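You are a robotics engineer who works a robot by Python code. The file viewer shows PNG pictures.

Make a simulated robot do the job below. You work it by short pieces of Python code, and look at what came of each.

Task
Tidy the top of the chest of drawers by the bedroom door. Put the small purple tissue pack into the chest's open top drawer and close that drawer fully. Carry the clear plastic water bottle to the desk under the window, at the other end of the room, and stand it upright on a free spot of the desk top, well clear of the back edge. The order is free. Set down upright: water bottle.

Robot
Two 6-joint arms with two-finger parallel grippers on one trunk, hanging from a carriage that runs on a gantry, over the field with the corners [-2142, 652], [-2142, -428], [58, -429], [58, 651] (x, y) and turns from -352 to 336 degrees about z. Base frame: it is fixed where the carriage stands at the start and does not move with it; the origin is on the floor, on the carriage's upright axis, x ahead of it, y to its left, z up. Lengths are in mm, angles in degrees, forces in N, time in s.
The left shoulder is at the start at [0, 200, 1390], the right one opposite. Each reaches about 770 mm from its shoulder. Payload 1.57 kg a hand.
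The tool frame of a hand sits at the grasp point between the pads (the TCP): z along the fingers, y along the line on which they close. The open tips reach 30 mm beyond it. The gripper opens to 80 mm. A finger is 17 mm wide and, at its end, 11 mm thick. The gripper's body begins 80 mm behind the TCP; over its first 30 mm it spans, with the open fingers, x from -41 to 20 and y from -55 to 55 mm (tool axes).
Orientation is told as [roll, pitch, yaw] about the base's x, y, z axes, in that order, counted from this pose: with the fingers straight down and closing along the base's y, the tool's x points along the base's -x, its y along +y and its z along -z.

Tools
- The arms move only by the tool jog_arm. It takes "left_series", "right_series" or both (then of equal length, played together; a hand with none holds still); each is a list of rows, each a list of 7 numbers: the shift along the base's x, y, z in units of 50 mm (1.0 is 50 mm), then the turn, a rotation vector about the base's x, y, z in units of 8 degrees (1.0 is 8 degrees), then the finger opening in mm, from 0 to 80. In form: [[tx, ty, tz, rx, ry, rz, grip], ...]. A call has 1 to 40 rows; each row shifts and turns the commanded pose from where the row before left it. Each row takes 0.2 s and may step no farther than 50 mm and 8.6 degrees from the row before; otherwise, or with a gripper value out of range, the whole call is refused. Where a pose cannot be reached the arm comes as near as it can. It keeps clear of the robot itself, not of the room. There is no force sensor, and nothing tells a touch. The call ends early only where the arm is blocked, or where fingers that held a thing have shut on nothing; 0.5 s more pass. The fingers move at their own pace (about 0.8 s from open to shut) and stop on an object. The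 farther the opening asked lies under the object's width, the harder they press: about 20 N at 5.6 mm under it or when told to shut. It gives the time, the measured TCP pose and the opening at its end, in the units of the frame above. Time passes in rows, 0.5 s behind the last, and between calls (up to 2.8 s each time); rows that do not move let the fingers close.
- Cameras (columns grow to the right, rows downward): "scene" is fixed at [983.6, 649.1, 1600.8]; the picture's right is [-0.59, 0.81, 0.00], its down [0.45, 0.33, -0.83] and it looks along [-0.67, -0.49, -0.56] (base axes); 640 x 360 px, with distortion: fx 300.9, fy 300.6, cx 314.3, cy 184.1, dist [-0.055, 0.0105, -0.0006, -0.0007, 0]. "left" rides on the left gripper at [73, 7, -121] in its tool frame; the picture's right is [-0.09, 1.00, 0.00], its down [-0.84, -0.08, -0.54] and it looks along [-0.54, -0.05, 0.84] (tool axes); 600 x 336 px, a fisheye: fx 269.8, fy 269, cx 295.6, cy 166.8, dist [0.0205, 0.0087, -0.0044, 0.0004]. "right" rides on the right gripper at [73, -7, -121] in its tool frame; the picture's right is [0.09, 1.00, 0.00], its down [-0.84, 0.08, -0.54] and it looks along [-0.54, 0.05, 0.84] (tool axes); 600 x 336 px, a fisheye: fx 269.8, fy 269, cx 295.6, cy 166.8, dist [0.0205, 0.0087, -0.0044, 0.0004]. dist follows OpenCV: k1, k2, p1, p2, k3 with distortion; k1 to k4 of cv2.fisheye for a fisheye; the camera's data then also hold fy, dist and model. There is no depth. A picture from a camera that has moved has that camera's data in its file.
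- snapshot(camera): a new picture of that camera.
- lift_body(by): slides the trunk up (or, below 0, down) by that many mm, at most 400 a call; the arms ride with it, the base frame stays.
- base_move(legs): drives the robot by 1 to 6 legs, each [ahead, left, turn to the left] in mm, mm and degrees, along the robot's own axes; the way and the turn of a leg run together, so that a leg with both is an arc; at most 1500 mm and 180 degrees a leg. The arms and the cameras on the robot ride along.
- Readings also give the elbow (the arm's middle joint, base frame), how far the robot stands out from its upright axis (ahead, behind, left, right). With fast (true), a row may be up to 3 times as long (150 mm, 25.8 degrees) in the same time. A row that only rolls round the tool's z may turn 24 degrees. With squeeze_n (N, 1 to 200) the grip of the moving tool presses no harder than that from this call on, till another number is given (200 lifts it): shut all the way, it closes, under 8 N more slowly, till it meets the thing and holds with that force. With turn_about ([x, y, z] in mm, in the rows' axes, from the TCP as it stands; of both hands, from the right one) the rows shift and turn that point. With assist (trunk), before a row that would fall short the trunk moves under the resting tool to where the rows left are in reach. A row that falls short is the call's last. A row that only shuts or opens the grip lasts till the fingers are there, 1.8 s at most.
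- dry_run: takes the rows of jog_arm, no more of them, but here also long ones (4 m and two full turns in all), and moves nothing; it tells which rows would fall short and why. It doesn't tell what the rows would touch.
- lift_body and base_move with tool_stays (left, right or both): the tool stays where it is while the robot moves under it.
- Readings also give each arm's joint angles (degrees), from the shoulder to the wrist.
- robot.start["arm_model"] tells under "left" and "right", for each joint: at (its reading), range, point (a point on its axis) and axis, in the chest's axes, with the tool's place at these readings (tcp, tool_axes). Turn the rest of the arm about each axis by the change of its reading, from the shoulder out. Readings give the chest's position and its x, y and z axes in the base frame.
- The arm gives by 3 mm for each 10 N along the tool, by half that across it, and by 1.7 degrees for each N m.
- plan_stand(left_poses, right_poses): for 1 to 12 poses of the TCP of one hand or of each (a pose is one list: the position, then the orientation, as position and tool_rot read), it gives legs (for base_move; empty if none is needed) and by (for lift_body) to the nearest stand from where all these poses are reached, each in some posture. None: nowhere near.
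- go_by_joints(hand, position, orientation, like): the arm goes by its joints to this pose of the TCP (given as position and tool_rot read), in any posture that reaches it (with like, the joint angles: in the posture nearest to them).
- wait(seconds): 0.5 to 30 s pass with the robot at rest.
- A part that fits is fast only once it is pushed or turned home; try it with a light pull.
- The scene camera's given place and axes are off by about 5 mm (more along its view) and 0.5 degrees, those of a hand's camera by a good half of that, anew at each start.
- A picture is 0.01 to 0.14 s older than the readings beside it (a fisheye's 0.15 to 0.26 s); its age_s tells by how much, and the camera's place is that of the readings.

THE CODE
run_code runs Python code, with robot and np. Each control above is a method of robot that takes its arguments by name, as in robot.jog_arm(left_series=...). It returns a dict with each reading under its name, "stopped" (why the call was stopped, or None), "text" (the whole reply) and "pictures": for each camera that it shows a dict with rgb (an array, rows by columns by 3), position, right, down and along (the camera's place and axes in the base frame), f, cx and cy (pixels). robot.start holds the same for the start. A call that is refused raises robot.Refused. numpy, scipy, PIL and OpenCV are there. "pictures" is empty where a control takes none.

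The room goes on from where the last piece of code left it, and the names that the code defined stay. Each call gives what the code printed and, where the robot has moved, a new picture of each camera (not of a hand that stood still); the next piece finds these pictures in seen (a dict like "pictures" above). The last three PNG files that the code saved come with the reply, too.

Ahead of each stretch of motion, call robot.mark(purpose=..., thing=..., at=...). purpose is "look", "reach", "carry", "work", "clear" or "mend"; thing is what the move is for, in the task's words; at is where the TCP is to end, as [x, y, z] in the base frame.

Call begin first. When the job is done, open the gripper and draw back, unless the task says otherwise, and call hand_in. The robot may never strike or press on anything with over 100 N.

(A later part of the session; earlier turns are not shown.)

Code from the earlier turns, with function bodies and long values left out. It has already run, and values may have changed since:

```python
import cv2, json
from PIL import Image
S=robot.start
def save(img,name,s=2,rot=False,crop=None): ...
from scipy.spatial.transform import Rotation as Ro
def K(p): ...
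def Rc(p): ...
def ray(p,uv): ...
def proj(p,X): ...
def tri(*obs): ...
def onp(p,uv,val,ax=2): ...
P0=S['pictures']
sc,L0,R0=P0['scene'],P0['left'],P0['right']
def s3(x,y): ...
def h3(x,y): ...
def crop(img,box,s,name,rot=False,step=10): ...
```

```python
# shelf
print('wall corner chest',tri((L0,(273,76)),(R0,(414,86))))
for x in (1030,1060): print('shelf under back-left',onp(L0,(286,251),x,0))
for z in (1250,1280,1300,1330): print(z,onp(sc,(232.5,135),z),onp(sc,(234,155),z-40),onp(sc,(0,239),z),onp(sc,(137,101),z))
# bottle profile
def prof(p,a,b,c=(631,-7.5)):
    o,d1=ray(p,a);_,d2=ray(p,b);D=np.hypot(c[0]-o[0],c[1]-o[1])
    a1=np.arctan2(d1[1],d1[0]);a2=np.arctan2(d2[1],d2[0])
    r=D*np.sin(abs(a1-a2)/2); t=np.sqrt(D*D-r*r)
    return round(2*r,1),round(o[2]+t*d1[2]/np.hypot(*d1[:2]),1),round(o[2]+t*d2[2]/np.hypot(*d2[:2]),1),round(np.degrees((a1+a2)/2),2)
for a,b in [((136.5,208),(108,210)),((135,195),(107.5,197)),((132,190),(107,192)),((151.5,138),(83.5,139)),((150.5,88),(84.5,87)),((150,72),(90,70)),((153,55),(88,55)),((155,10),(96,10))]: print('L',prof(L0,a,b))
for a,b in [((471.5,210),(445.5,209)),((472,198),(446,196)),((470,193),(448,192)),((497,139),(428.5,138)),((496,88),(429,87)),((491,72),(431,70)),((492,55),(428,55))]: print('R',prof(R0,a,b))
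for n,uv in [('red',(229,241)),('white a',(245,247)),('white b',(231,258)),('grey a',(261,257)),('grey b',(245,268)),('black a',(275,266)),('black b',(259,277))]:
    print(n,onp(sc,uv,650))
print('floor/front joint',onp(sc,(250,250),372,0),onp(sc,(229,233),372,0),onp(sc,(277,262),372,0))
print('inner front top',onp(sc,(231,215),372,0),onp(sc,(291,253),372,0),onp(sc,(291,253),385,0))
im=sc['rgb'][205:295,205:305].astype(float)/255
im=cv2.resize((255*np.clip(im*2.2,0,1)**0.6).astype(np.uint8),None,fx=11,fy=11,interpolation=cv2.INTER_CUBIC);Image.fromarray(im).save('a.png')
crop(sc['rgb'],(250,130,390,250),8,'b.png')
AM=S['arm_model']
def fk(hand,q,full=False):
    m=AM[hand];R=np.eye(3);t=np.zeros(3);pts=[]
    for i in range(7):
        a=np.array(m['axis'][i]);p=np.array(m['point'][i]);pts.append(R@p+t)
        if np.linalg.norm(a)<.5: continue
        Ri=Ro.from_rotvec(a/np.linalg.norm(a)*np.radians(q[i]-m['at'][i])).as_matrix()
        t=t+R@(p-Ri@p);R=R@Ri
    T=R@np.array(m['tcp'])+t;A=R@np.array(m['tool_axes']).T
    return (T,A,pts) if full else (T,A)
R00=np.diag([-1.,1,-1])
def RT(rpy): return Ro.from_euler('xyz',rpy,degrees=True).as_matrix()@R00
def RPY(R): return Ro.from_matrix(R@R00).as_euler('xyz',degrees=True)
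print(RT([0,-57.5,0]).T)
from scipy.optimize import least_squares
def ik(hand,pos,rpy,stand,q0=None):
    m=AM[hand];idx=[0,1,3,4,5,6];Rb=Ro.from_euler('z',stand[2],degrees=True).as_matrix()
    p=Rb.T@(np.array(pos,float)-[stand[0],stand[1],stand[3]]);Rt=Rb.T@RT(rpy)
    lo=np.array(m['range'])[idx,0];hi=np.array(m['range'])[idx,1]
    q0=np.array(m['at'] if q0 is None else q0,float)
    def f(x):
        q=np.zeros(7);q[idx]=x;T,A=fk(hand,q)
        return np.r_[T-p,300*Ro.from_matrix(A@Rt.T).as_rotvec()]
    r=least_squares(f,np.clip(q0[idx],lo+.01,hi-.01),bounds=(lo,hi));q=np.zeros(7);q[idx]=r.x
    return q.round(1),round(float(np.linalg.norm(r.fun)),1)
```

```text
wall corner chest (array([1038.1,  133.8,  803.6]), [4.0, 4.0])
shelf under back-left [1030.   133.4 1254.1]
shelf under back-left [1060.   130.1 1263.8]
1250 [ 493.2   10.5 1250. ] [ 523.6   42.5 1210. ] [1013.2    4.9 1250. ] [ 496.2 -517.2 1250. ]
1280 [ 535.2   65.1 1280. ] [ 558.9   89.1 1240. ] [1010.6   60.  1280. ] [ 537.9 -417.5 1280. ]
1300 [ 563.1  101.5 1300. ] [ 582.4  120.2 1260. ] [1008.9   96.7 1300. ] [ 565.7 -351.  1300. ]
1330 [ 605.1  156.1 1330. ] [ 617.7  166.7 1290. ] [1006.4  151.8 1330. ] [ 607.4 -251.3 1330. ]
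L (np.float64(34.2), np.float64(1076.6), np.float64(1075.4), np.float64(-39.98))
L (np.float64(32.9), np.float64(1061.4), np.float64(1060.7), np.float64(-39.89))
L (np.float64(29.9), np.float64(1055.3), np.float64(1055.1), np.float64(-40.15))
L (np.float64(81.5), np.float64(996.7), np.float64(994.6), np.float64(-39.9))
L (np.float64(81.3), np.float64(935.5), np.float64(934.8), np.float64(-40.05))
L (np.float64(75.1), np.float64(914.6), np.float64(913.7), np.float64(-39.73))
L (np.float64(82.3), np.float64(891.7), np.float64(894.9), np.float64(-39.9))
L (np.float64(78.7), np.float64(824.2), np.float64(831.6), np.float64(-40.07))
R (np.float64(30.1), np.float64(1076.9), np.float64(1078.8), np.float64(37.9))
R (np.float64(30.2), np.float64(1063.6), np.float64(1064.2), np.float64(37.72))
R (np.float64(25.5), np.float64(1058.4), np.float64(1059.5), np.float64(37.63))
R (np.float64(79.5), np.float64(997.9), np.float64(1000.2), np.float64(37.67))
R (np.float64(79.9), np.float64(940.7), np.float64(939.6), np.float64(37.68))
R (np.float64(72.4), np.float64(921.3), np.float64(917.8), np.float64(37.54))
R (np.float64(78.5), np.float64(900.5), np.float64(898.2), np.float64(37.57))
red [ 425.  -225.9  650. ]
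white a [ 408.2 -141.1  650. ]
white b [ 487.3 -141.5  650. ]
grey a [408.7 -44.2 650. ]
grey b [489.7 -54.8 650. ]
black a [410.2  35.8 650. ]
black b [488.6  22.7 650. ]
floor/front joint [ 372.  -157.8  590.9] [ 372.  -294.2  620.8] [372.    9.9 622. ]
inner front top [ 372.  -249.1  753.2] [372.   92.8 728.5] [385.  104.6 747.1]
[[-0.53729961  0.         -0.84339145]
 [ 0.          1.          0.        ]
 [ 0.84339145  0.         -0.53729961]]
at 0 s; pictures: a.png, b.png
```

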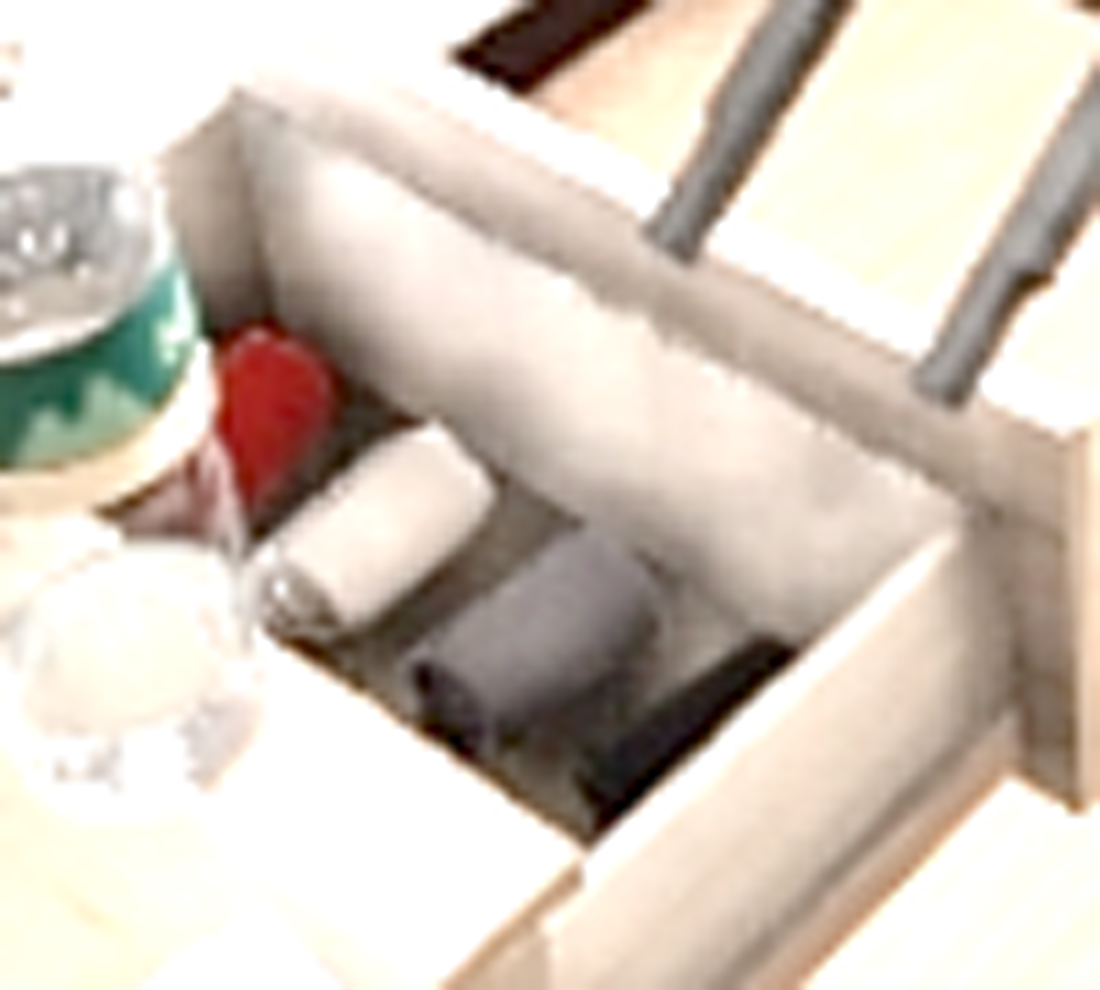

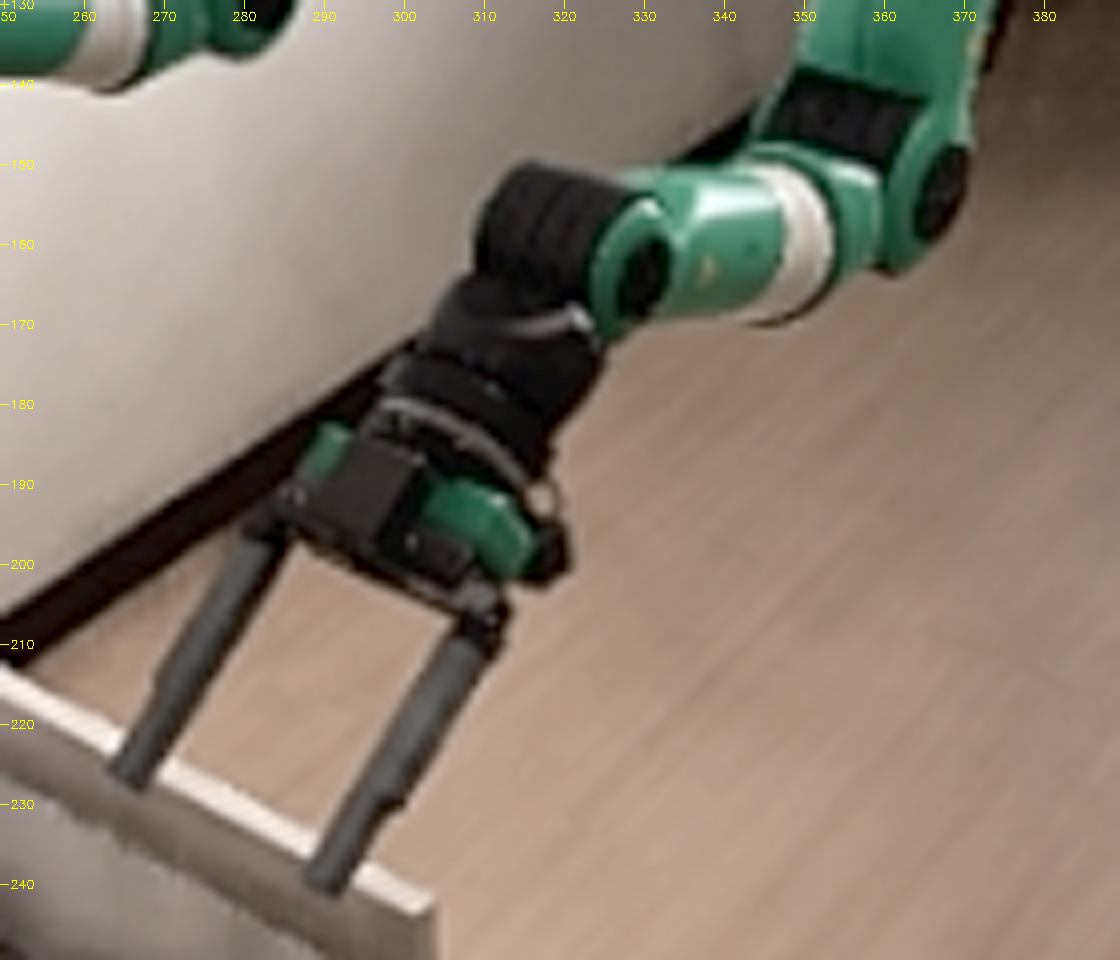

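```python
print('zip',tri((L0,(7,225)),(R0,h3(857,305))))
print('wardrobe edge',onp(sc,(157,107),-325,1),onp(sc,(128,0),-325,1),[onp(R0,h3(x,450),-325,1) for x in (1550,1600,1620)])
print('lower drawer',onp(sc,(259,317),131,1),onp(sc,(263,321),131,1),onp(sc,(254,288),131,1))
print('strap',tri((L0,(39,213)),(R0,h3(690,357))))
from scipy.spatial.transform import Slerp
from scipy.interpolate import PchipInterpolator
cur=dict(S)
def upd(r):
    global cur
    cur={**cur,**r}; print(r['text']); return r
def path(hand,wps,v=32,w=5.5,n=None,start=None):
    # wps: (pos,rpy,grip); smooth eased path through them
    p0,r0,g0=start or (cur[hand+'_position'],cur[hand+'_tool_rot'],G[hand])
    P=np.array([p0]+[x[0] for x in wps],float);Rs=Ro.from_matrix([RT(r0)]+[RT(x[1]) for x in wps]);g=[g0]+[x[2] for x in wps]
    d=np.maximum(np.linalg.norm(np.diff(P,axis=0),axis=1)/v,np.degrees((Rs[1:]*Rs[:-1].inv()).magnitude())/w)+1e-3
    s=np.r_[0,np.cumsum(d)]; n=n or max(2,int(np.ceil(s[-1]))+2)
    wt=np.minimum(1,np.minimum(np.arange(1,n+1),np.arange(n,0,-1))/3.);u=np.clip(np.r_[0,np.cumsum(wt)]/wt.sum()*s[-1],0,s[-1])
    Q=PchipInterpolator(s,P)(u);RR=Slerp(s,Rs)(u);gg=np.interp(u,s,g)
    rows=np.c_[np.diff(Q,axis=0)/50,np.degrees((RR[1:]*RR[:-1].inv()).as_rotvec())/8,gg[1:]]
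    path.last=(Q,RR)
    return rows.tolist()
G={'left':80,'right':80}
def stand(): return list(cur['robot x, y, heading'])+[cur['chest position'][2]]
def check(hand,st=None,q=None,every=2):
    Q,RR=path.last;q=cur[hand+'_joint angles'] if q is None else q
    for i in range(len(Q)):
        q,e=ik(hand,Q[i],RPY(RR[i].as_matrix()),st or stand(),q)
        if i%every==0 or i==len(Q)-1 or e>1: print(i,Q[i].round(),q,e)
    return q
rows=path('right',[([535,-75,1085],[0,-68,14],70),([575,-25,1093],[0,-70,17],62)])
q=check('right');print(robot.dry_run(right_series=rows)['text'])
print(ik('right',[631,-7.5,1073],[0,-70,17],stand()))
for p,y in [([400,-200,1100],0),([380,-200,1095],0),([420,-130,1100],10)]: print(p,ik('right',p,[0,-70,y],stand()))
for h,y0,z in [(-30,-130,1290),(-35,-130,1295),(-40,-120,1305)]:
    st=[55,y0,h,z];print(st)
    for p,r in [([670,115,890],[0,-35,-9]),([705,108,826],[0,-30,-9]),([705,108,826],[0,-33,-9]),([520,20,860],[0,-33,0]),([535,-10,645],[0,-20,0]),([300,20,765],[0,-45,0]),([565,20,765],[0,-45,0])]: print('  ',p,r,ik('left',p,r,st))
```

```text
zip (array([ 568.8, -179.2, 1090.4]), [1.3, 1.3])
wardrobe edge [ 520.1 -325.  1271.9] [ 517.8 -325.  1578.6] [array([ 513.8, -325. , 1065.1]), array([ 498.7, -325. , 1064.1]), array([ 493.2, -325. , 1063.8])]
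lower drawer [603.  131.  625.1] [588.9 131.  581.5] [601.3 131.  786.7]
strap (array([ 595.3, -129.4, 1078.7]), [2.7, 2.7])
0 [ 520. -200. 1040.] [  0.1  13.1   0.   99.4  -0.1 -55.    0.1] 0.0
2 [ 521. -171. 1053.] [ -3.1  12.8   0.  101.1  -0.2 -54.2   0.5] 0.0
4 [ 526. -117. 1073.] [-8.700e+00  1.360e+01  0.000e+00  1.012e+02  2.000e-01 -5.070e+01
  1.000e-01] 0.0
6 [ 537.  -68. 1086.] [-13.2  16.1   0.   97.2   1.3 -45.   -1.3] 0.0
8 [ 568.  -32. 1092.] [-16.3  23.    0.   86.4   0.1 -39.7  -0.1] 0.0
9 [ 575.  -25. 1093.] [-16.7  24.7   0.   83.5   0.2 -38.2  -0.2] 0.0
every row is in reach
(array([-16.7,  38. ,   0. ,  54.9,   0.1, -22.9,  -0.1]), 0.0)
[400, -200, 1100] (array([ 1.000e-01, -1.190e+01,  0.000e+00,  1.325e+02, -1.000e-01,
       -5.060e+01,  1.000e-01]), 0.0)
[380, -200, 1095] (array([ 1.000e-01, -1.630e+01,  0.000e+00,  1.348e+02, -1.000e-01,
       -4.840e+01,  1.000e-01]), 0.0)
[420, -130, 1100] (array([ -8.8,  -6.9,   0. , 127.9,   1.3, -50.9,  -1.1]), 0.0)
[55, -130, -30, 1290]
   [670, 115, 890] [0, -35, -9] (array([ 42.4,  26.8,   0. ,  67.3,  14.6, -55. , -24.9]), 60.0)
   [705, 108, 826] [0, -30, -9] (array([ 40.7,  40. ,   0. ,  43.1,  11.9, -55. , -24.1]), 4.2)
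   [705, 108, 826] [0, -33, -9] (array([ 41.1,  36.2,   0. ,  49.5,  13.2, -55. , -24.7]), 0.6)
   [520, 20, 860] [0, -33, 0] (array([ 25.4, -11.6,   0. , 109.5,  -2.7, -55. ,   5. ]), 65.4)
   [535, -10, 645] [0, -20, 0] (array([ 20.1,  19.2,   0. ,  37.1,  -5.6, -36.6,  13.8]), 0.0)
   [300, 20, 765] [0, -45, 0] (array([-35.1, -45. ,   0. , 111.4, -48.7, -55. ,  89.7]), 19.2)
   [565, 20, 765] [0, -45, 0] (array([ 24.8,  -2. ,   0. ,  84.9,  -5.9, -38.2,   8.4]), 0.0)
[55, -130, -35, 1295]
   [670, 115, 890] [0, -35, -9] (array([ 49. ,  23. ,   0. ,  71.7,  15.4, -55. , -26.5]), 62.9)
   [705, 108, 826] [0, -30, -9] (array([ 47.2,  37.4,   0. ,  45.7,  12.8, -55. , -25.9]), 10.1)
   [705, 108, 826] [0, -33, -9] (array([ 47.7,  33.5,   0. ,  52.1,  14.2, -55. , -26.6]), 5.7)
   [520, 20, 860] [0, -33, 0] (array([ 32.1, -14.5,   0. , 111.9,  -1.7, -55. ,   3.1]), 61.1)
   [535, -10, 645] [0, -20, 0] (array([ 26.4,  15.3,   0. ,  42. ,  -4.8, -37.6,  11.9]), 0.0)
   [300, 20, 765] [0, -45, 0] (array([ 60.3, -50.7,   0. , 108.6,  49.3, -23.5, -65.3]), 0.0)
   [565, 20, 765] [0, -45, 0] (array([ 31.7,  -4.6,   0. ,  86.5,  -3.8, -37. ,   5.4]), 0.0)
[55, -120, -40, 1305]
   [670, 115, 890] [0, -35, -9] (array([ 54.5,  19.1,   0. ,  75.5,  15.6, -55. , -26.9]), 61.2)
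   [705, 108, 826] [0, -30, -9] (array([ 52.6,  33.8,   0. ,  49.4,  13.1, -55. , -26.4]), 11.8)
   [705, 108, 826] [0, -33, -9] (array([ 53.2,  30.3,   0. ,  55.4,  14.5, -55. , -27.2]), 6.3)
   [520, 20, 860] [0, -33, 0] (array([ 37.1, -16.6,   0. , 112.9,  -1.7, -55. ,   3.2]), 54.0)
   [535, -10, 645] [0, -20, 0] (array([ 31.1,  13.9,   0. ,  41.1,  -5.2, -35.2,  12.6]), 0.0)
   [300, 20, 765] [0, -45, 0] (array([ 56.9, -51.2,   0. , 105.3,  49.5, -15.7, -60.6]), 0.0)
   [565, 20, 765] [0, -45, 0] (array([ 36.7,  -6.7,   0. ,  86. ,  -4.1, -34.5,   5.8]), 0.0)
at 0 s; pictures: scene
```

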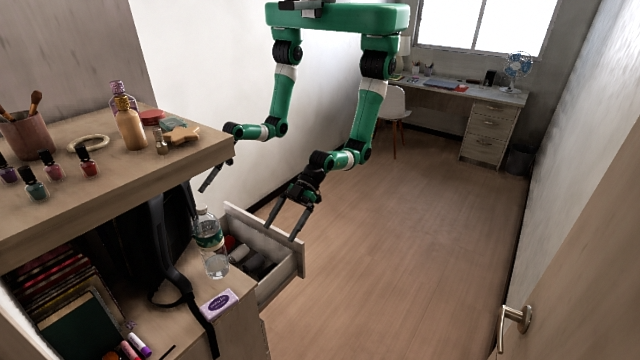

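```python
np.set_printoptions(suppress=True,linewidth=150)
rows=path('right',[([513,-110,1070],[0,-65,10],72),([535,-50,1083],[0,-69,15],65),([578,-24,1086],[0,-70,17],62)])
q=check('right')
robot.mark(purpose='reach',thing='water bottle',at=[631,-7.5,1073])
r=upd(robot.jog_arm(right_series=rows));G['right']=62
```

```text
0 [ 520. -200. 1040.] [  0.1  13.1   0.   99.4  -0.1 -55.    0.1] 0.0
2 [ 515. -171. 1051.] [ -3.   11.6   0.  102.2   0.  -53.9   0.1] 0.0
4 [ 513. -114. 1069.] [ -9.3  10.9   0.  103.6   0.1 -49.8  -0. ] 0.0
6 [ 530.  -57. 1082.] [-15.4  15.    0.   97.4  -1.8 -44.1   1.8] 0.0
8 [ 567.  -28. 1086.] [-16.8  22.9   0.   84.9  -0.6 -38.    0.7] 0.0
9 [ 578.  -24. 1086.] [-16.7  25.1   0.   81.1   0.2 -36.2  -0.2] 0.0
time_s: 2.4
left_position: [518.7, 200.1, 1039.3]
left_tool_rot: [0.0, -57.5, 0.0]
left_opening: 80.2
left_joint angles: [0.0, 12.9, 0.0, 99.6, 0.0, -55.0, 0.0]
left_elbow: [97.9, 199.7, 1102.8]
right_position: [577.8, -23.9, 1086.8]
right_tool_rot: [0.3, -69.9, 16.7]
right_opening: 62.8
right_joint angles: [-16.9, 24.9, 0.0, 81.5, 0.4, -36.3, -0.3]
right_elbow: [150.1, -152.2, 1130.6]
right joints allow a turn about the tool's z of: [170.0, -170.0]
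trunk travel left (down, up): [-549.0, 87.0]
robot x, y, heading: [-1.7, -0.7, 0.2]
stands out: [620.0, 94.0, 263.0, 278.0]
chest position: [0.6, -0.1, 1389.5]
chest axes: [[1.0, 0.0, 0.0], [0.0, 1.0, 0.0], [0.0, 0.0, 1.0]]
at 2 s; pictures: scene, right
```

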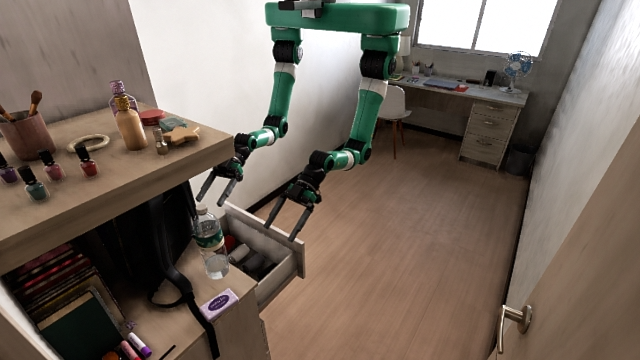

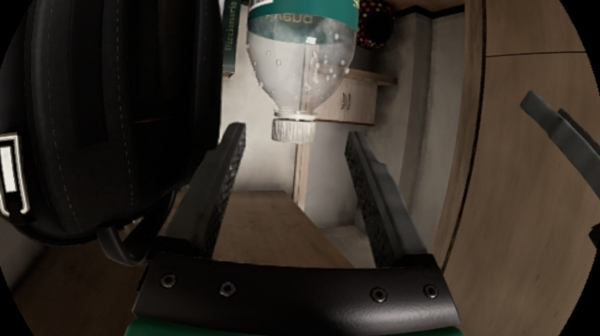

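```python
def snap(c): return robot.snapshot(camera=c)['pictures'][c]
R1=seen['right'];L1=snap('left')
def overlay(p,pts,box,s,name,rot=False,gam=0.7):
    im=cv2.resize(p['rgb'][box[1]:box[3],box[0]:box[2]],None,fx=s,fy=s,interpolation=cv2.INTER_CUBIC)
    im=(255*(im/255.)**gam).astype(np.uint8)
    for u,v in proj(p,pts): cv2.circle(im,(int((u-box[0]+.5)*s),int((v-box[1]+.5)*s)),2,(255,0,0),-1)
    Image.fromarray(np.ascontiguousarray(im[::-1,::-1] if rot else im)).save(name)
def circ(c,r,n=24): return [[c[0]+r*np.cos(a),c[1]+r*np.sin(a),c[2]] for a in np.linspace(0,2*np.pi,n,endpoint=False)]
def tips(h):
    R=RT(cur[h+'_tool_rot']);o=cur[h+'_opening']/2
    return [list(cur[h+'_position']+R@[x,y,z]) for x in(-8.5,8.5) for y in(-o,o) for z in (30,0)]
pts=circ([631,-7.5,1081],15)+circ([631,-7.5,1061],15)+tips('right')
overlay(R1,pts,(200,60,400,200),6,'a.png',True)
overlay(L1,pts,(0,140,200,280),6,'b.png',True)
print(tri((R1,(293.5,130.5)),(L1,(121.8,204)),(R0,(458.7,206))))
```

```text
(array([ 632.3,   -8.2, 1073.5]), [2.7, 3.2, 0.6])
at 2 s; pictures: a.png, b.png
```

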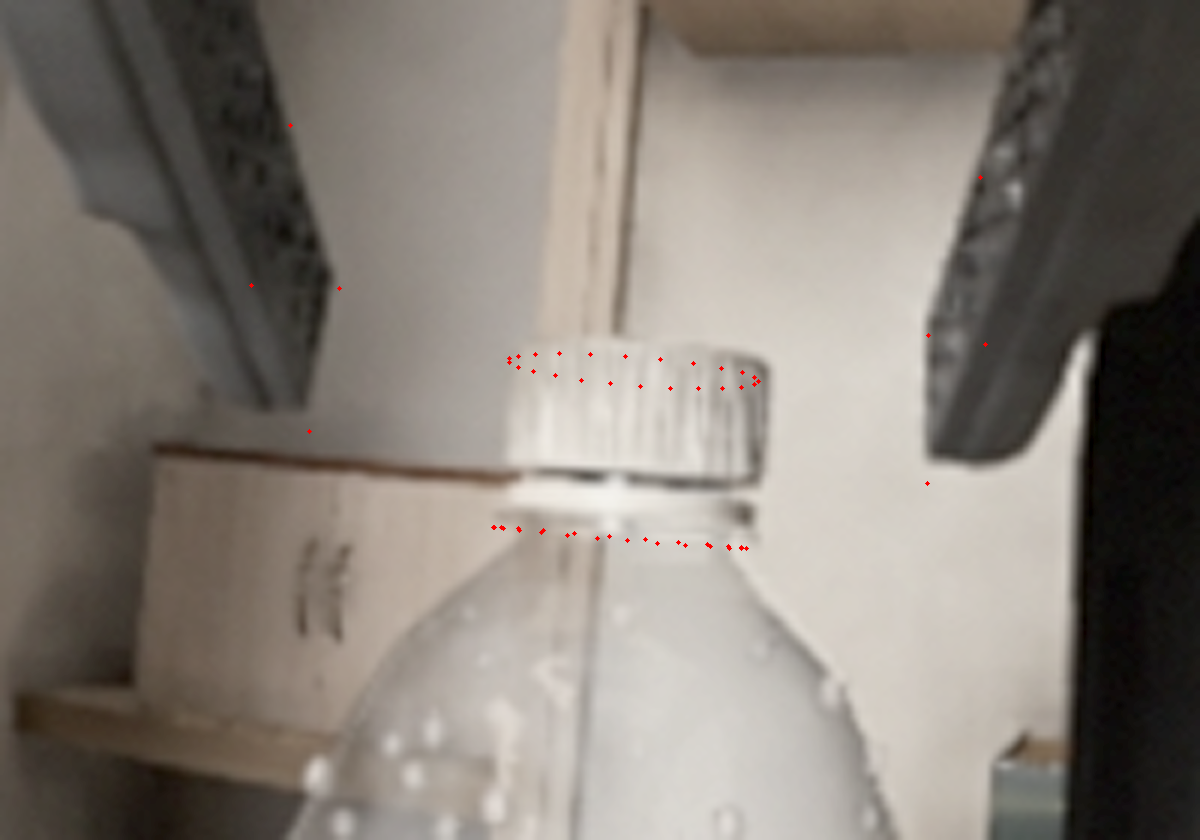

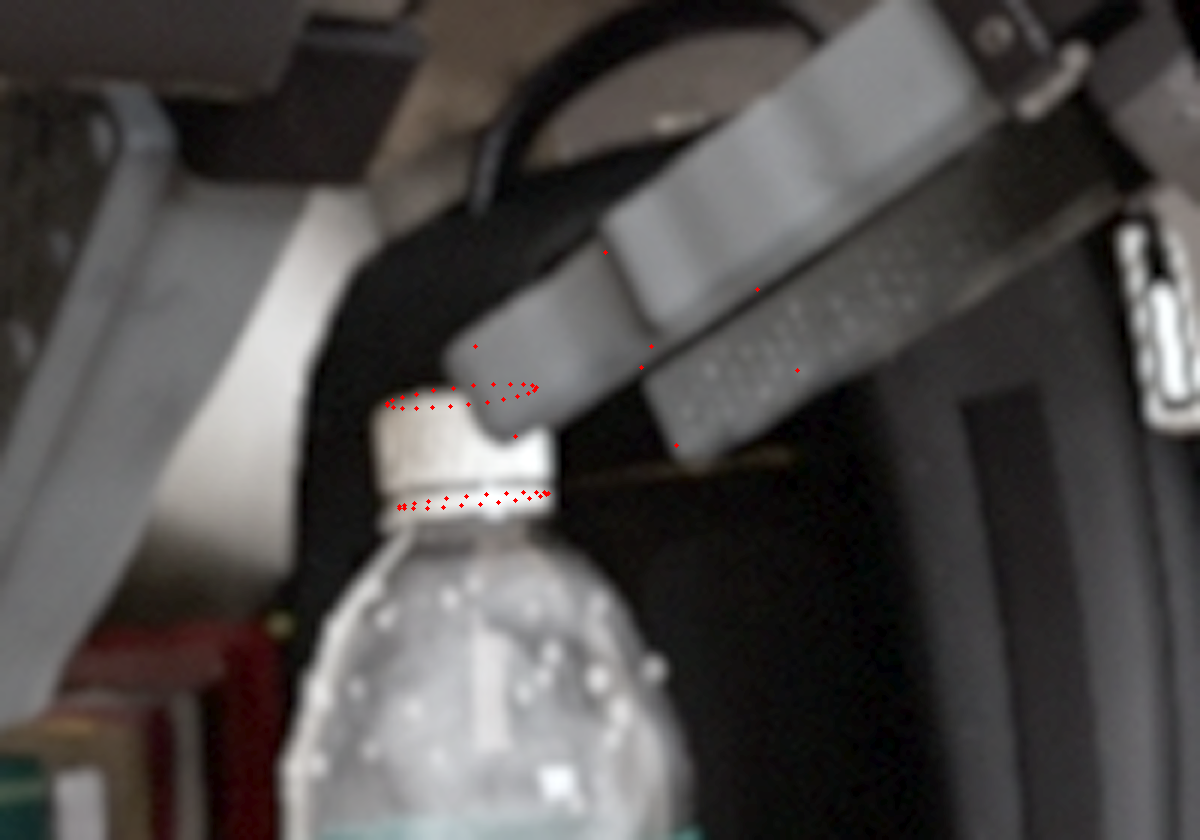

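```python
rows=path('right',[([628.5,-9.2,1072],[0,-70,17],56)],n=4)
rows+=[[0,0,0,0,0,0,0],[0,0,0,0,0,0,0]]
r=upd(robot.jog_arm(right_series=rows));G['right']=0
L2=snap('left');crop(L2['rgb'],(0,0,300,336),3,'b.png',True,20)
```

```text
time_s: 4.4
left_position: [518.8, 200.1, 1039.4]
left_tool_rot: [0.0, -57.5, 0.0]
left_opening: 80.2
left_joint angles: [0.0, 12.9, 0.0, 99.6, 0.0, -55.0, 0.0]
left_elbow: [97.9, 199.7, 1102.8]
right_position: [627.4, -7.7, 1070.6]
right_tool_rot: [0.4, -70.2, 16.7]
right_opening: 30.2
right_joint angles: [-16.8, 36.8, 0.0, 56.5, 0.8, -23.2, -0.7]
right_elbow: [199.6, -140.3, 1165.7]
right joints allow a turn about the tool's z of: [170.0, -170.0]
trunk travel left (down, up): [-549.0, 87.0]
robot x, y, heading: [-1.7, -0.7, 0.2]
stands out: [665.0, 94.0, 263.0, 278.0]
chest position: [0.6, -0.1, 1389.5]
chest axes: [[1.0, 0.0, 0.0], [0.0, 1.0, 0.0], [0.0, 0.0, 1.0]]
at 4 s; pictures: scene, right, b.png
```

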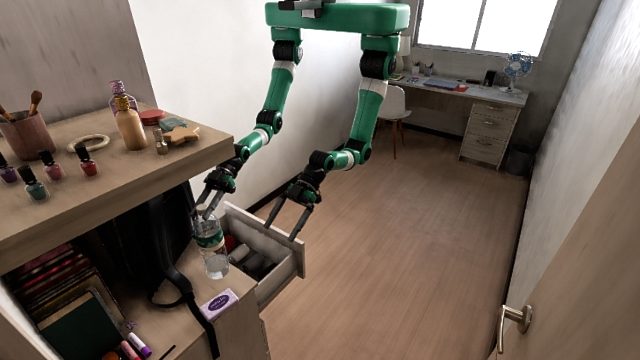

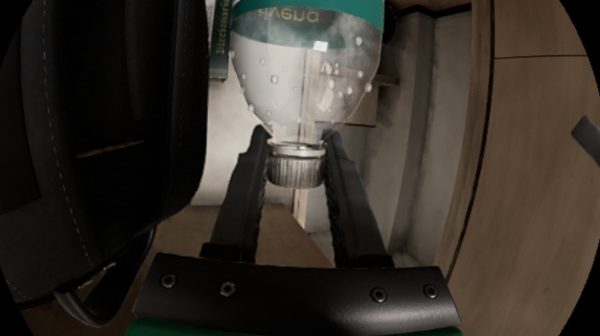

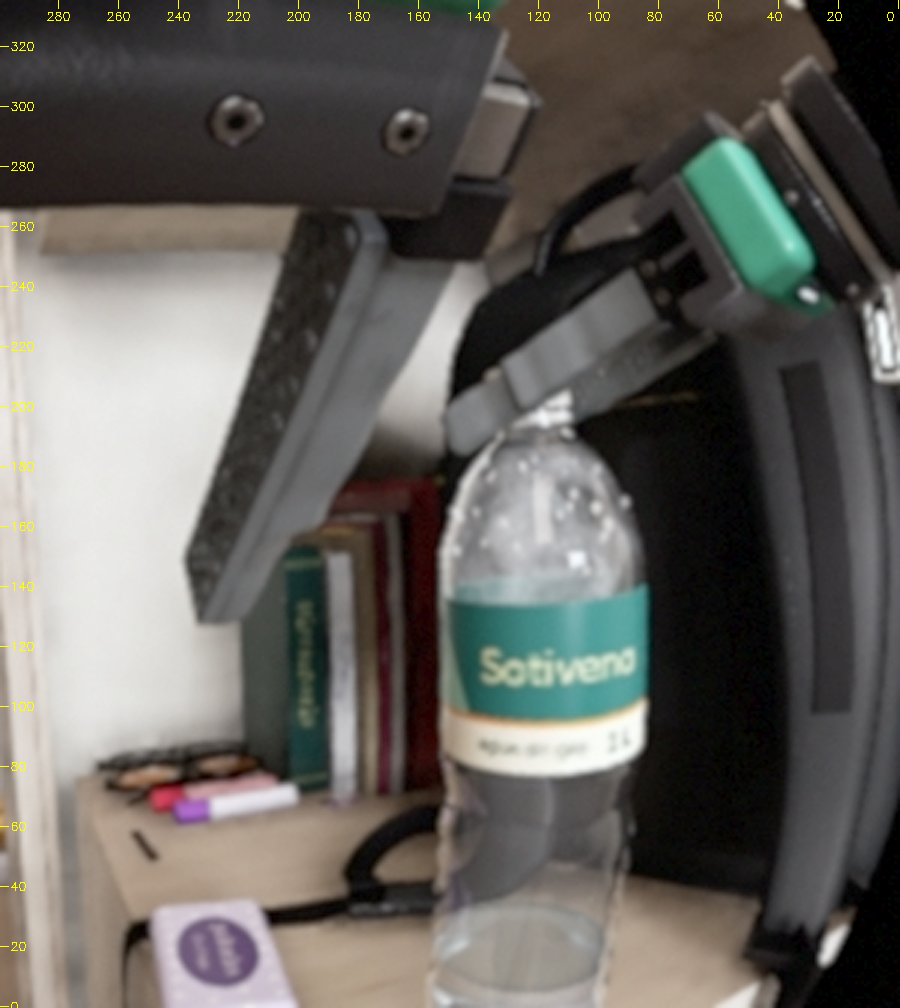

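```python
Rgrip=seen['right']
ST=[55,-140,-30,1297]
for P,rr in [([620,135,985],[0,-60,-3]),([630,130,985],[0,-56,-3]),([640,125,990],[0,-52,-3])]:
    q=cur['left_joint angles'];print(P,rr)
    for f in (0,.5,1):
        q,e=ik('left',P,rr,[ST[0]*f,ST[1]*f,ST[2]*f,1389.5],q);print('  ',f,q,e)
for z in (1295,1305):
  for p,r in [([690,110,865],[0,-43,-9]),([710,107,830],[0,-32,-9]),([690,105,860],[0,-41,-9]),([520,10,850],[0,-48,0]),([525,-10,760],[0,-28,0]),([535,-10,700],[0,-20,0]),([535,-10,650],[0,-20,0])]: print(z,p,r,ik('left',p,r,ST[:3]+[z]))
```

```text
[620, 135, 985] [0, -60, -3]
   0 [ -7.3  34.6   0.   48.4  -9.4 -23.4  10.8] 0.0
   0.5 [ 18.7  14.8   0.   81.4   9.7 -36.8 -11.2] 0.0
   1 [ 52.5   4.2   0.   95.7  30.8 -46.9 -35.6] 0.0
[630, 130, 985] [0, -56, -3]
   0 [ -7.7  40.    0.   41.4  -8.9 -25.8  10.7] 0.0
   0.5 [ 17.7  18.4   0.   79.2   7.  -42.   -8.4] 0.0
   1 [ 50.3   7.2   0.   95.1  24.8 -51.4 -29.7] 0.0
[640, 125, 990] [0, -52, -3]
   0 [ -8.   46.6   0.   32.6  -8.6 -27.5  10.7] 0.0
   0.5 [ 16.7  22.5   0.   77.1   5.  -47.8  -6.3] 0.0
   1 [ 48.   10.3   0.   93.9  20.  -55.  -24.9] 5.5
1295 [690, 110, 865] [0, -43, -9] (array([ 44.6,  25.4,   0. ,  69.5,  19.4, -55. , -28.9]), 7.6)
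1295 [710, 107, 830] [0, -32, -9] (array([ 42. ,  39.3,   0. ,  43.9,  13.6, -53.7, -26.2]), 0.0)
1295 [690, 105, 860] [0, -41, -9] (array([ 43.5,  26.5,   0. ,  67.1,  17.8, -55. , -27.5]), 10.1)
1295 [520, 10, 850] [0, -48, 0] (array([ 23.4, -13.5,   0. , 113.5,  -6.2, -52.3,   8.2]), 0.0)
1295 [525, -10, 760] [0, -28, 0] (array([ 21.1,  -1. ,   0. ,  86.5,  -4.9, -55. ,  10.5]), 20.2)
1295 [535, -10, 700] [0, -20, 0] (array([ 22. ,  10.4,   0. ,  64.5,  -3.3, -55. ,   9.5]), 1.7)
1295 [535, -10, 650] [0, -20, 0] (array([ 22. ,  18.6,   0. ,  38. ,  -4.6, -36.9,  11.2]), 0.0)
1305 [690, 110, 865] [0, -43, -9] (array([ 44.7,  25.4,   0. ,  68.6,  19.6, -55. , -29.3]), 1.0)
1305 [710, 107, 830] [0, -32, -9] (array([ 42. ,  40.5,   0. ,  39. ,  14.3, -50.2, -27.3]), 0.0)
1305 [690, 105, 860] [0, -41, -9] (array([ 43.7,  26.4,   0. ,  66.3,  18. , -55. , -27.9]), 3.4)
1305 [520, 10, 850] [0, -48, 0] (array([ 23.4, -13.5,   0. , 111.1,  -6.4, -49.9,   8.5]), 0.0)
1305 [525, -10, 760] [0, -28, 0] (array([ 21. ,  -0.3,   0. ,  84.8,  -5. , -55. ,  10.7]), 13.4)
1305 [535, -10, 700] [0, -20, 0] (array([ 22. ,  11.4,   0. ,  61. ,  -3.5, -52.6,   9.7]), 0.0)
1305 [535, -10, 650] [0, -20, 0] (array([ 22. ,  22.9,   0. ,  26.8,  -5.5, -30. ,  12.3]), 0.0)
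at 4 s; pictures: none, as the robot has not moved
```

```python
rr=path('right',[([622,-9,1097],[0,-70,16.7],0),([500,-55,1102],[0,-70,16],0),([400,-200,1100],[0,-70,0],0)],n=17)
check('right',every=4)
rl=path('left',[([630,132,990],[0,-56,-4],80)],n=12)
check('left',every=4)
rl=[[0,0,0,0,0,0,80]]*5+rl
robot.mark(purpose='carry',thing='water bottle',at=[400,-200,1100])
r=upd(robot.jog_arm(left_series=rl,right_series=rr))
```

```text
0 [ 627.   -8. 1071.] [-16.8  37.    0.   56.    0.3 -22.8  -0.2] 0.0
4 [ 595.  -17. 1100.] [-17.2  29.4   0.   77.1  -1.5 -36.5   1.5] 0.0
8 [ 501.  -54. 1102.] [-16.2  10.6   0.  107.5  -0.4 -48.1   0.4] 0.0
12 [ 443. -113. 1102.] [-13.5  -2.    0.  123.2  -6.8 -51.5   6.2] 0.0
16 [ 403. -192. 1100.] [ -1.5 -11.4   0.  132.   -1.3 -50.7   1.2] 0.0
17 [ 400. -200. 1100.] [  0.1 -11.9   0.  132.5  -0.1 -50.6   0.1] 0.0
0 [ 519.  200. 1039.] [  0.   13.1   0.   99.2   0.2 -54.8  -0.2] 0.0
4 [ 552.  180. 1025.] [ -2.6  19.2   0.   86.8  -1.3 -49.    1.5] 0.0
8 [ 597.  152. 1005.] [ -5.4  29.1   0.   66.2  -3.2 -38.9   3.8] 0.0
12 [630. 132. 990.] [ -7.1  40.2   0.   42.4  -5.3 -26.7   6.4] 0.0
time_s: 8.3
left_position: [630.8, 131.3, 991.3]
left_tool_rot: [0.2, -56.1, -4.0]
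left_opening: 80.2
left_joint angles: [-7.2, 39.4, 0.0, 44.1, -5.9, -27.6, 7.0]
left_elbow: [217.2, 173.0, 1177.6]
right_position: [400.9, -201.3, 1099.2]
right_tool_rot: [-1.3, -70.0, 1.0]
right_opening: 30.2
right_joint angles: [0.1, -12.0, 0.0, 132.2, -0.4, -50.2, -0.1]
right_elbow: [-30.3, -196.4, 1088.1]
left joints allow a turn about the tool's z of: [180.0, -160.0]
right joints allow a turn about the tool's z of: [170.0, -170.0]
trunk travel left (down, up): [-549.0, 87.0]
robot x, y, heading: [-1.7, -0.7, 0.2]
stands out: [663.0, 94.0, 270.0, 263.0]
chest position: [0.6, -0.1, 1389.5]
chest axes: [[1.0, 0.0, 0.0], [0.0, 1.0, 0.0001], [0.0, -0.0001, 1.0]]
at 8 s; pictures: scene, right, left
```

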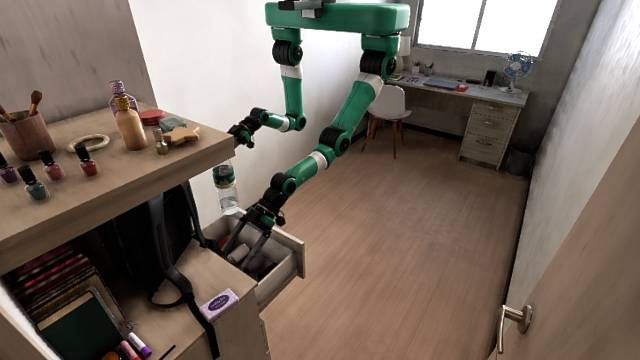

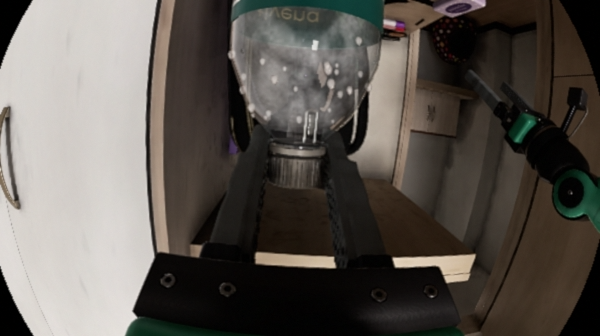

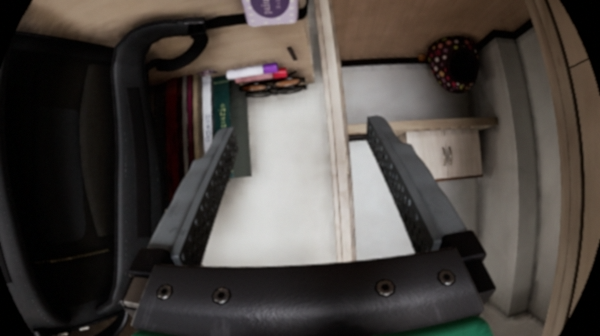

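```python
R3=seen['right'];L3=seen['left'];S3=seen['scene']
print('wardrobe corner',onp(R3,(150,150),-325,1),'handle',onp(R3,(17,205),490,0),onp(R3,(8,108),490,0),onp(R3,(1,160),onp(R3,(17,205),490,0)[1],1))
crop(R3['rgb'],(440,40,600,220),6,'a.png',True)
Rl=RT(cur['left_tool_rot'])
for uv in [(570,88),(584,90),(587,97),(586,112),(578,132),(568,104)]:
    X=onp(R3,uv,140,1);print(uv,(Rl.T@(X-cur['left_position'])).round())
crop(S3['rgb'],(190,140,320,330),6,'b.png')
def leg(to):
    x,y,h=cur['robot x, y, heading'] if len(to)==3 else to[3:]
    th=np.radians(to[2]-h);c,s=np.cos(np.radians(h)),np.sin(np.radians(h))
    d=np.array([[c,s],[-s,c]])@[to[0]-x,to[1]-y]
    V=np.eye(2) if abs(th)<1e-6 else np.array([[np.sin(th),-(1-np.cos(th))],[1-np.cos(th),np.sin(th)]])/th
    return [float(a) for a in np.r_[np.linalg.solve(V,d),to[2]-h].round(1)]
print(leg([52,-140,-30]))
print(robot.plan_stand(left_poses=[[710,107,828,0,-30,-9],[535,-10,650,0,-20,0]])['text'])
```

```text
wardrobe corner [ 477.  -325.  1115.6] handle [ 490.  -564.5 1207.5] [ 490.  -561.1 1078.7] [ 474.9 -564.5 1142.4]
(570, 88) [  82.   -1. -118.]
(584, 90) [  93.   -2. -138.]
(587, 97) [  89.   -3. -148.]
(586, 112) [  74.   -3. -158.]
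(578, 132) [  48.   -2. -166.]
(568, 104) [  64.   -1. -129.]
[88.7, -122.2, -30.2]
legs: None
by: None
at 8 s; pictures: scene, a.png, b.png
```

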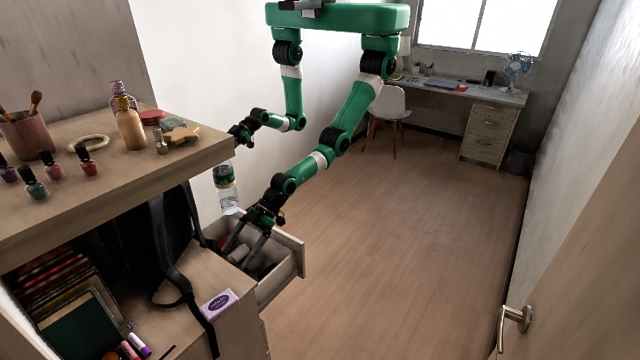

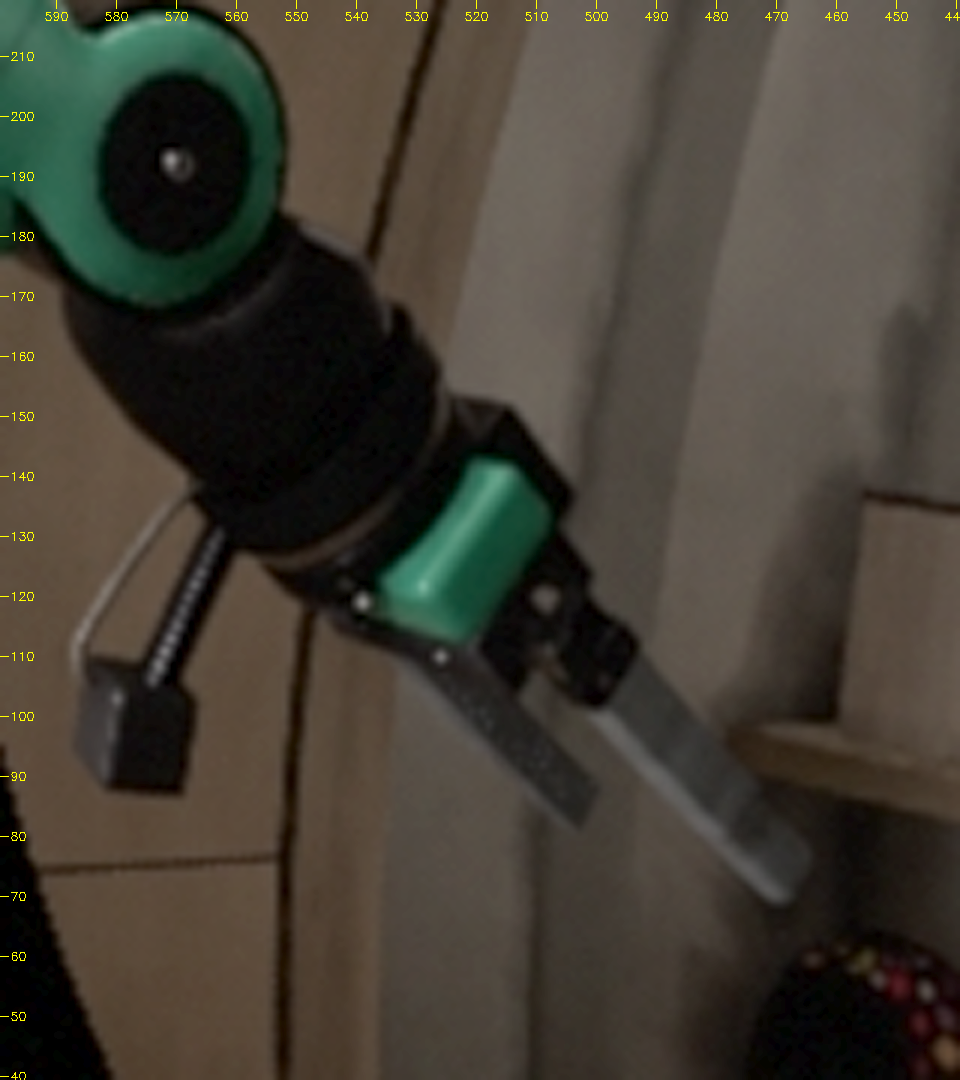

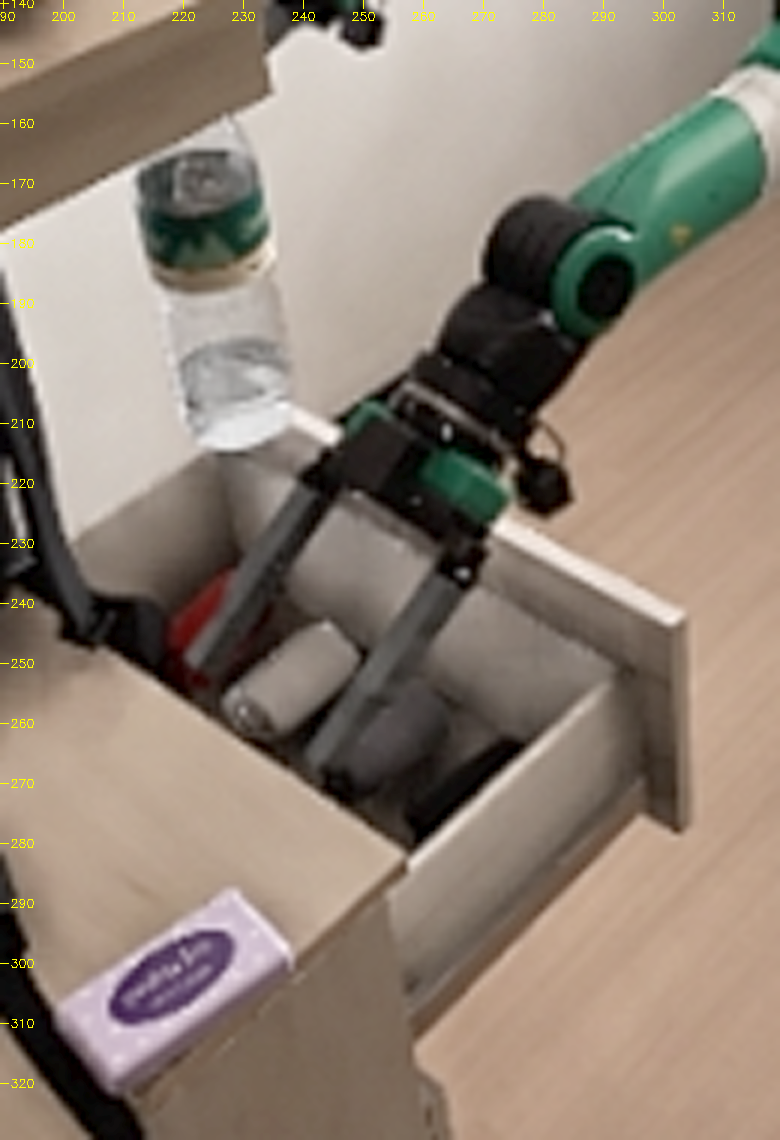

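```python
robot.mark(purpose='reach',thing='purple tissue pack',at=[710,107,830])
r=upd(robot.base_move(legs=[leg([52,-140,-31])],tool_stays='left'))
```

```text
time_s: 13.2
left_position: [628.9, 136.0, 992.1]
left_tool_rot: [-0.1, -56.0, -3.8]
left_opening: 80.2
left_joint angles: [52.8, 7.6, 0.0, 96.0, 26.8, -53.7, -31.7]
left_elbow: [223.6, 60.1, 1095.0]
right_position: [294.1, -516.7, 1100.0]
right_tool_rot: [-1.3, -70.0, -29.9]
right_opening: 30.2
right_joint angles: [0.1, -11.9, 0.0, 132.3, -0.3, -50.4, -0.2]
right_elbow: [-74.0, -294.6, 1088.0]
trunk travel left (down, up): [-549.0, 87.0]
robot x, y, heading: [52.4, -135.7, -31.1]
stands out: [432.0, 94.0, 590.0, 263.0]
chest position: [53.0, -136.8, 1389.3]
chest axes: [[0.8573, -0.5148, 0.0], [0.5148, 0.8573, 0.0002], [-0.0001, -0.0002, 1.0]]
at 13 s; pictures: scene, right, left
```

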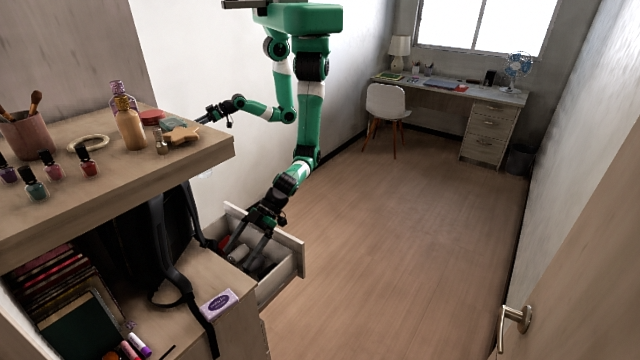

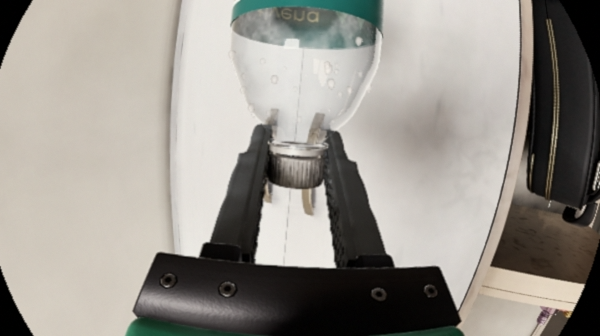

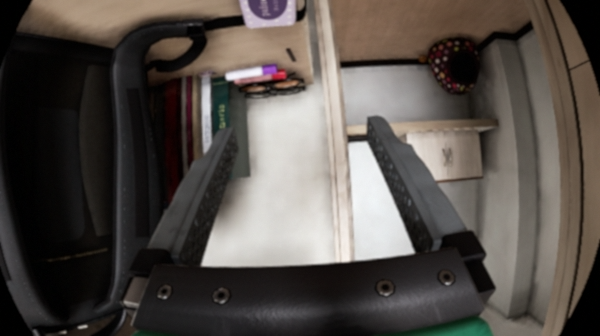

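```python
r=upd(robot.lift_body(by=-85))
L4=snap('left');S4=snap('scene')
pk=np.array([[768.3,125.2,824],[763.7,72.4,824],[669.2,89.1,824],[672.9,138.3,824]])
overlay(L4,list(pk)+tips('left'),(200,20,400,170),6,'a.png',True)
crop(L4['rgb'],(200,20,400,170),6,'b.png',True)
crop(S4['rgb'],(190,275,260,335),14,'c.png',False,5)
```

```text
time_s: 14.8
left_position: [629.5, 136.0, 906.9]
left_tool_rot: [-0.1, -56.0, -3.8]
left_opening: 80.2
left_joint angles: [52.9, 7.6, 0.0, 96.3, 26.7, -53.9, -31.6]
left_elbow: [225.9, 63.0, 1010.3]
right_position: [293.1, -516.4, 1016.1]
right_tool_rot: [-1.3, -70.0, -29.9]
right_opening: 30.2
right_joint angles: [0.0, -11.8, 0.0, 132.4, -0.5, -50.6, -0.1]
right_elbow: [-75.4, -293.0, 1002.0]
trunk travel left (down, up): [-464.0, 172.0]
robot x, y, heading: [52.5, -135.7, -31.1]
stands out: [433.0, 94.0, 590.0, 263.0]
chest position: [53.8, -137.0, 1304.4]
chest axes: [[0.8573, -0.5148, -0.0001], [0.5148, 0.8573, 0.0001], [0.0, -0.0001, 1.0]]
at 15 s; pictures: scene, right, left, a.png, b.png, c.png
```

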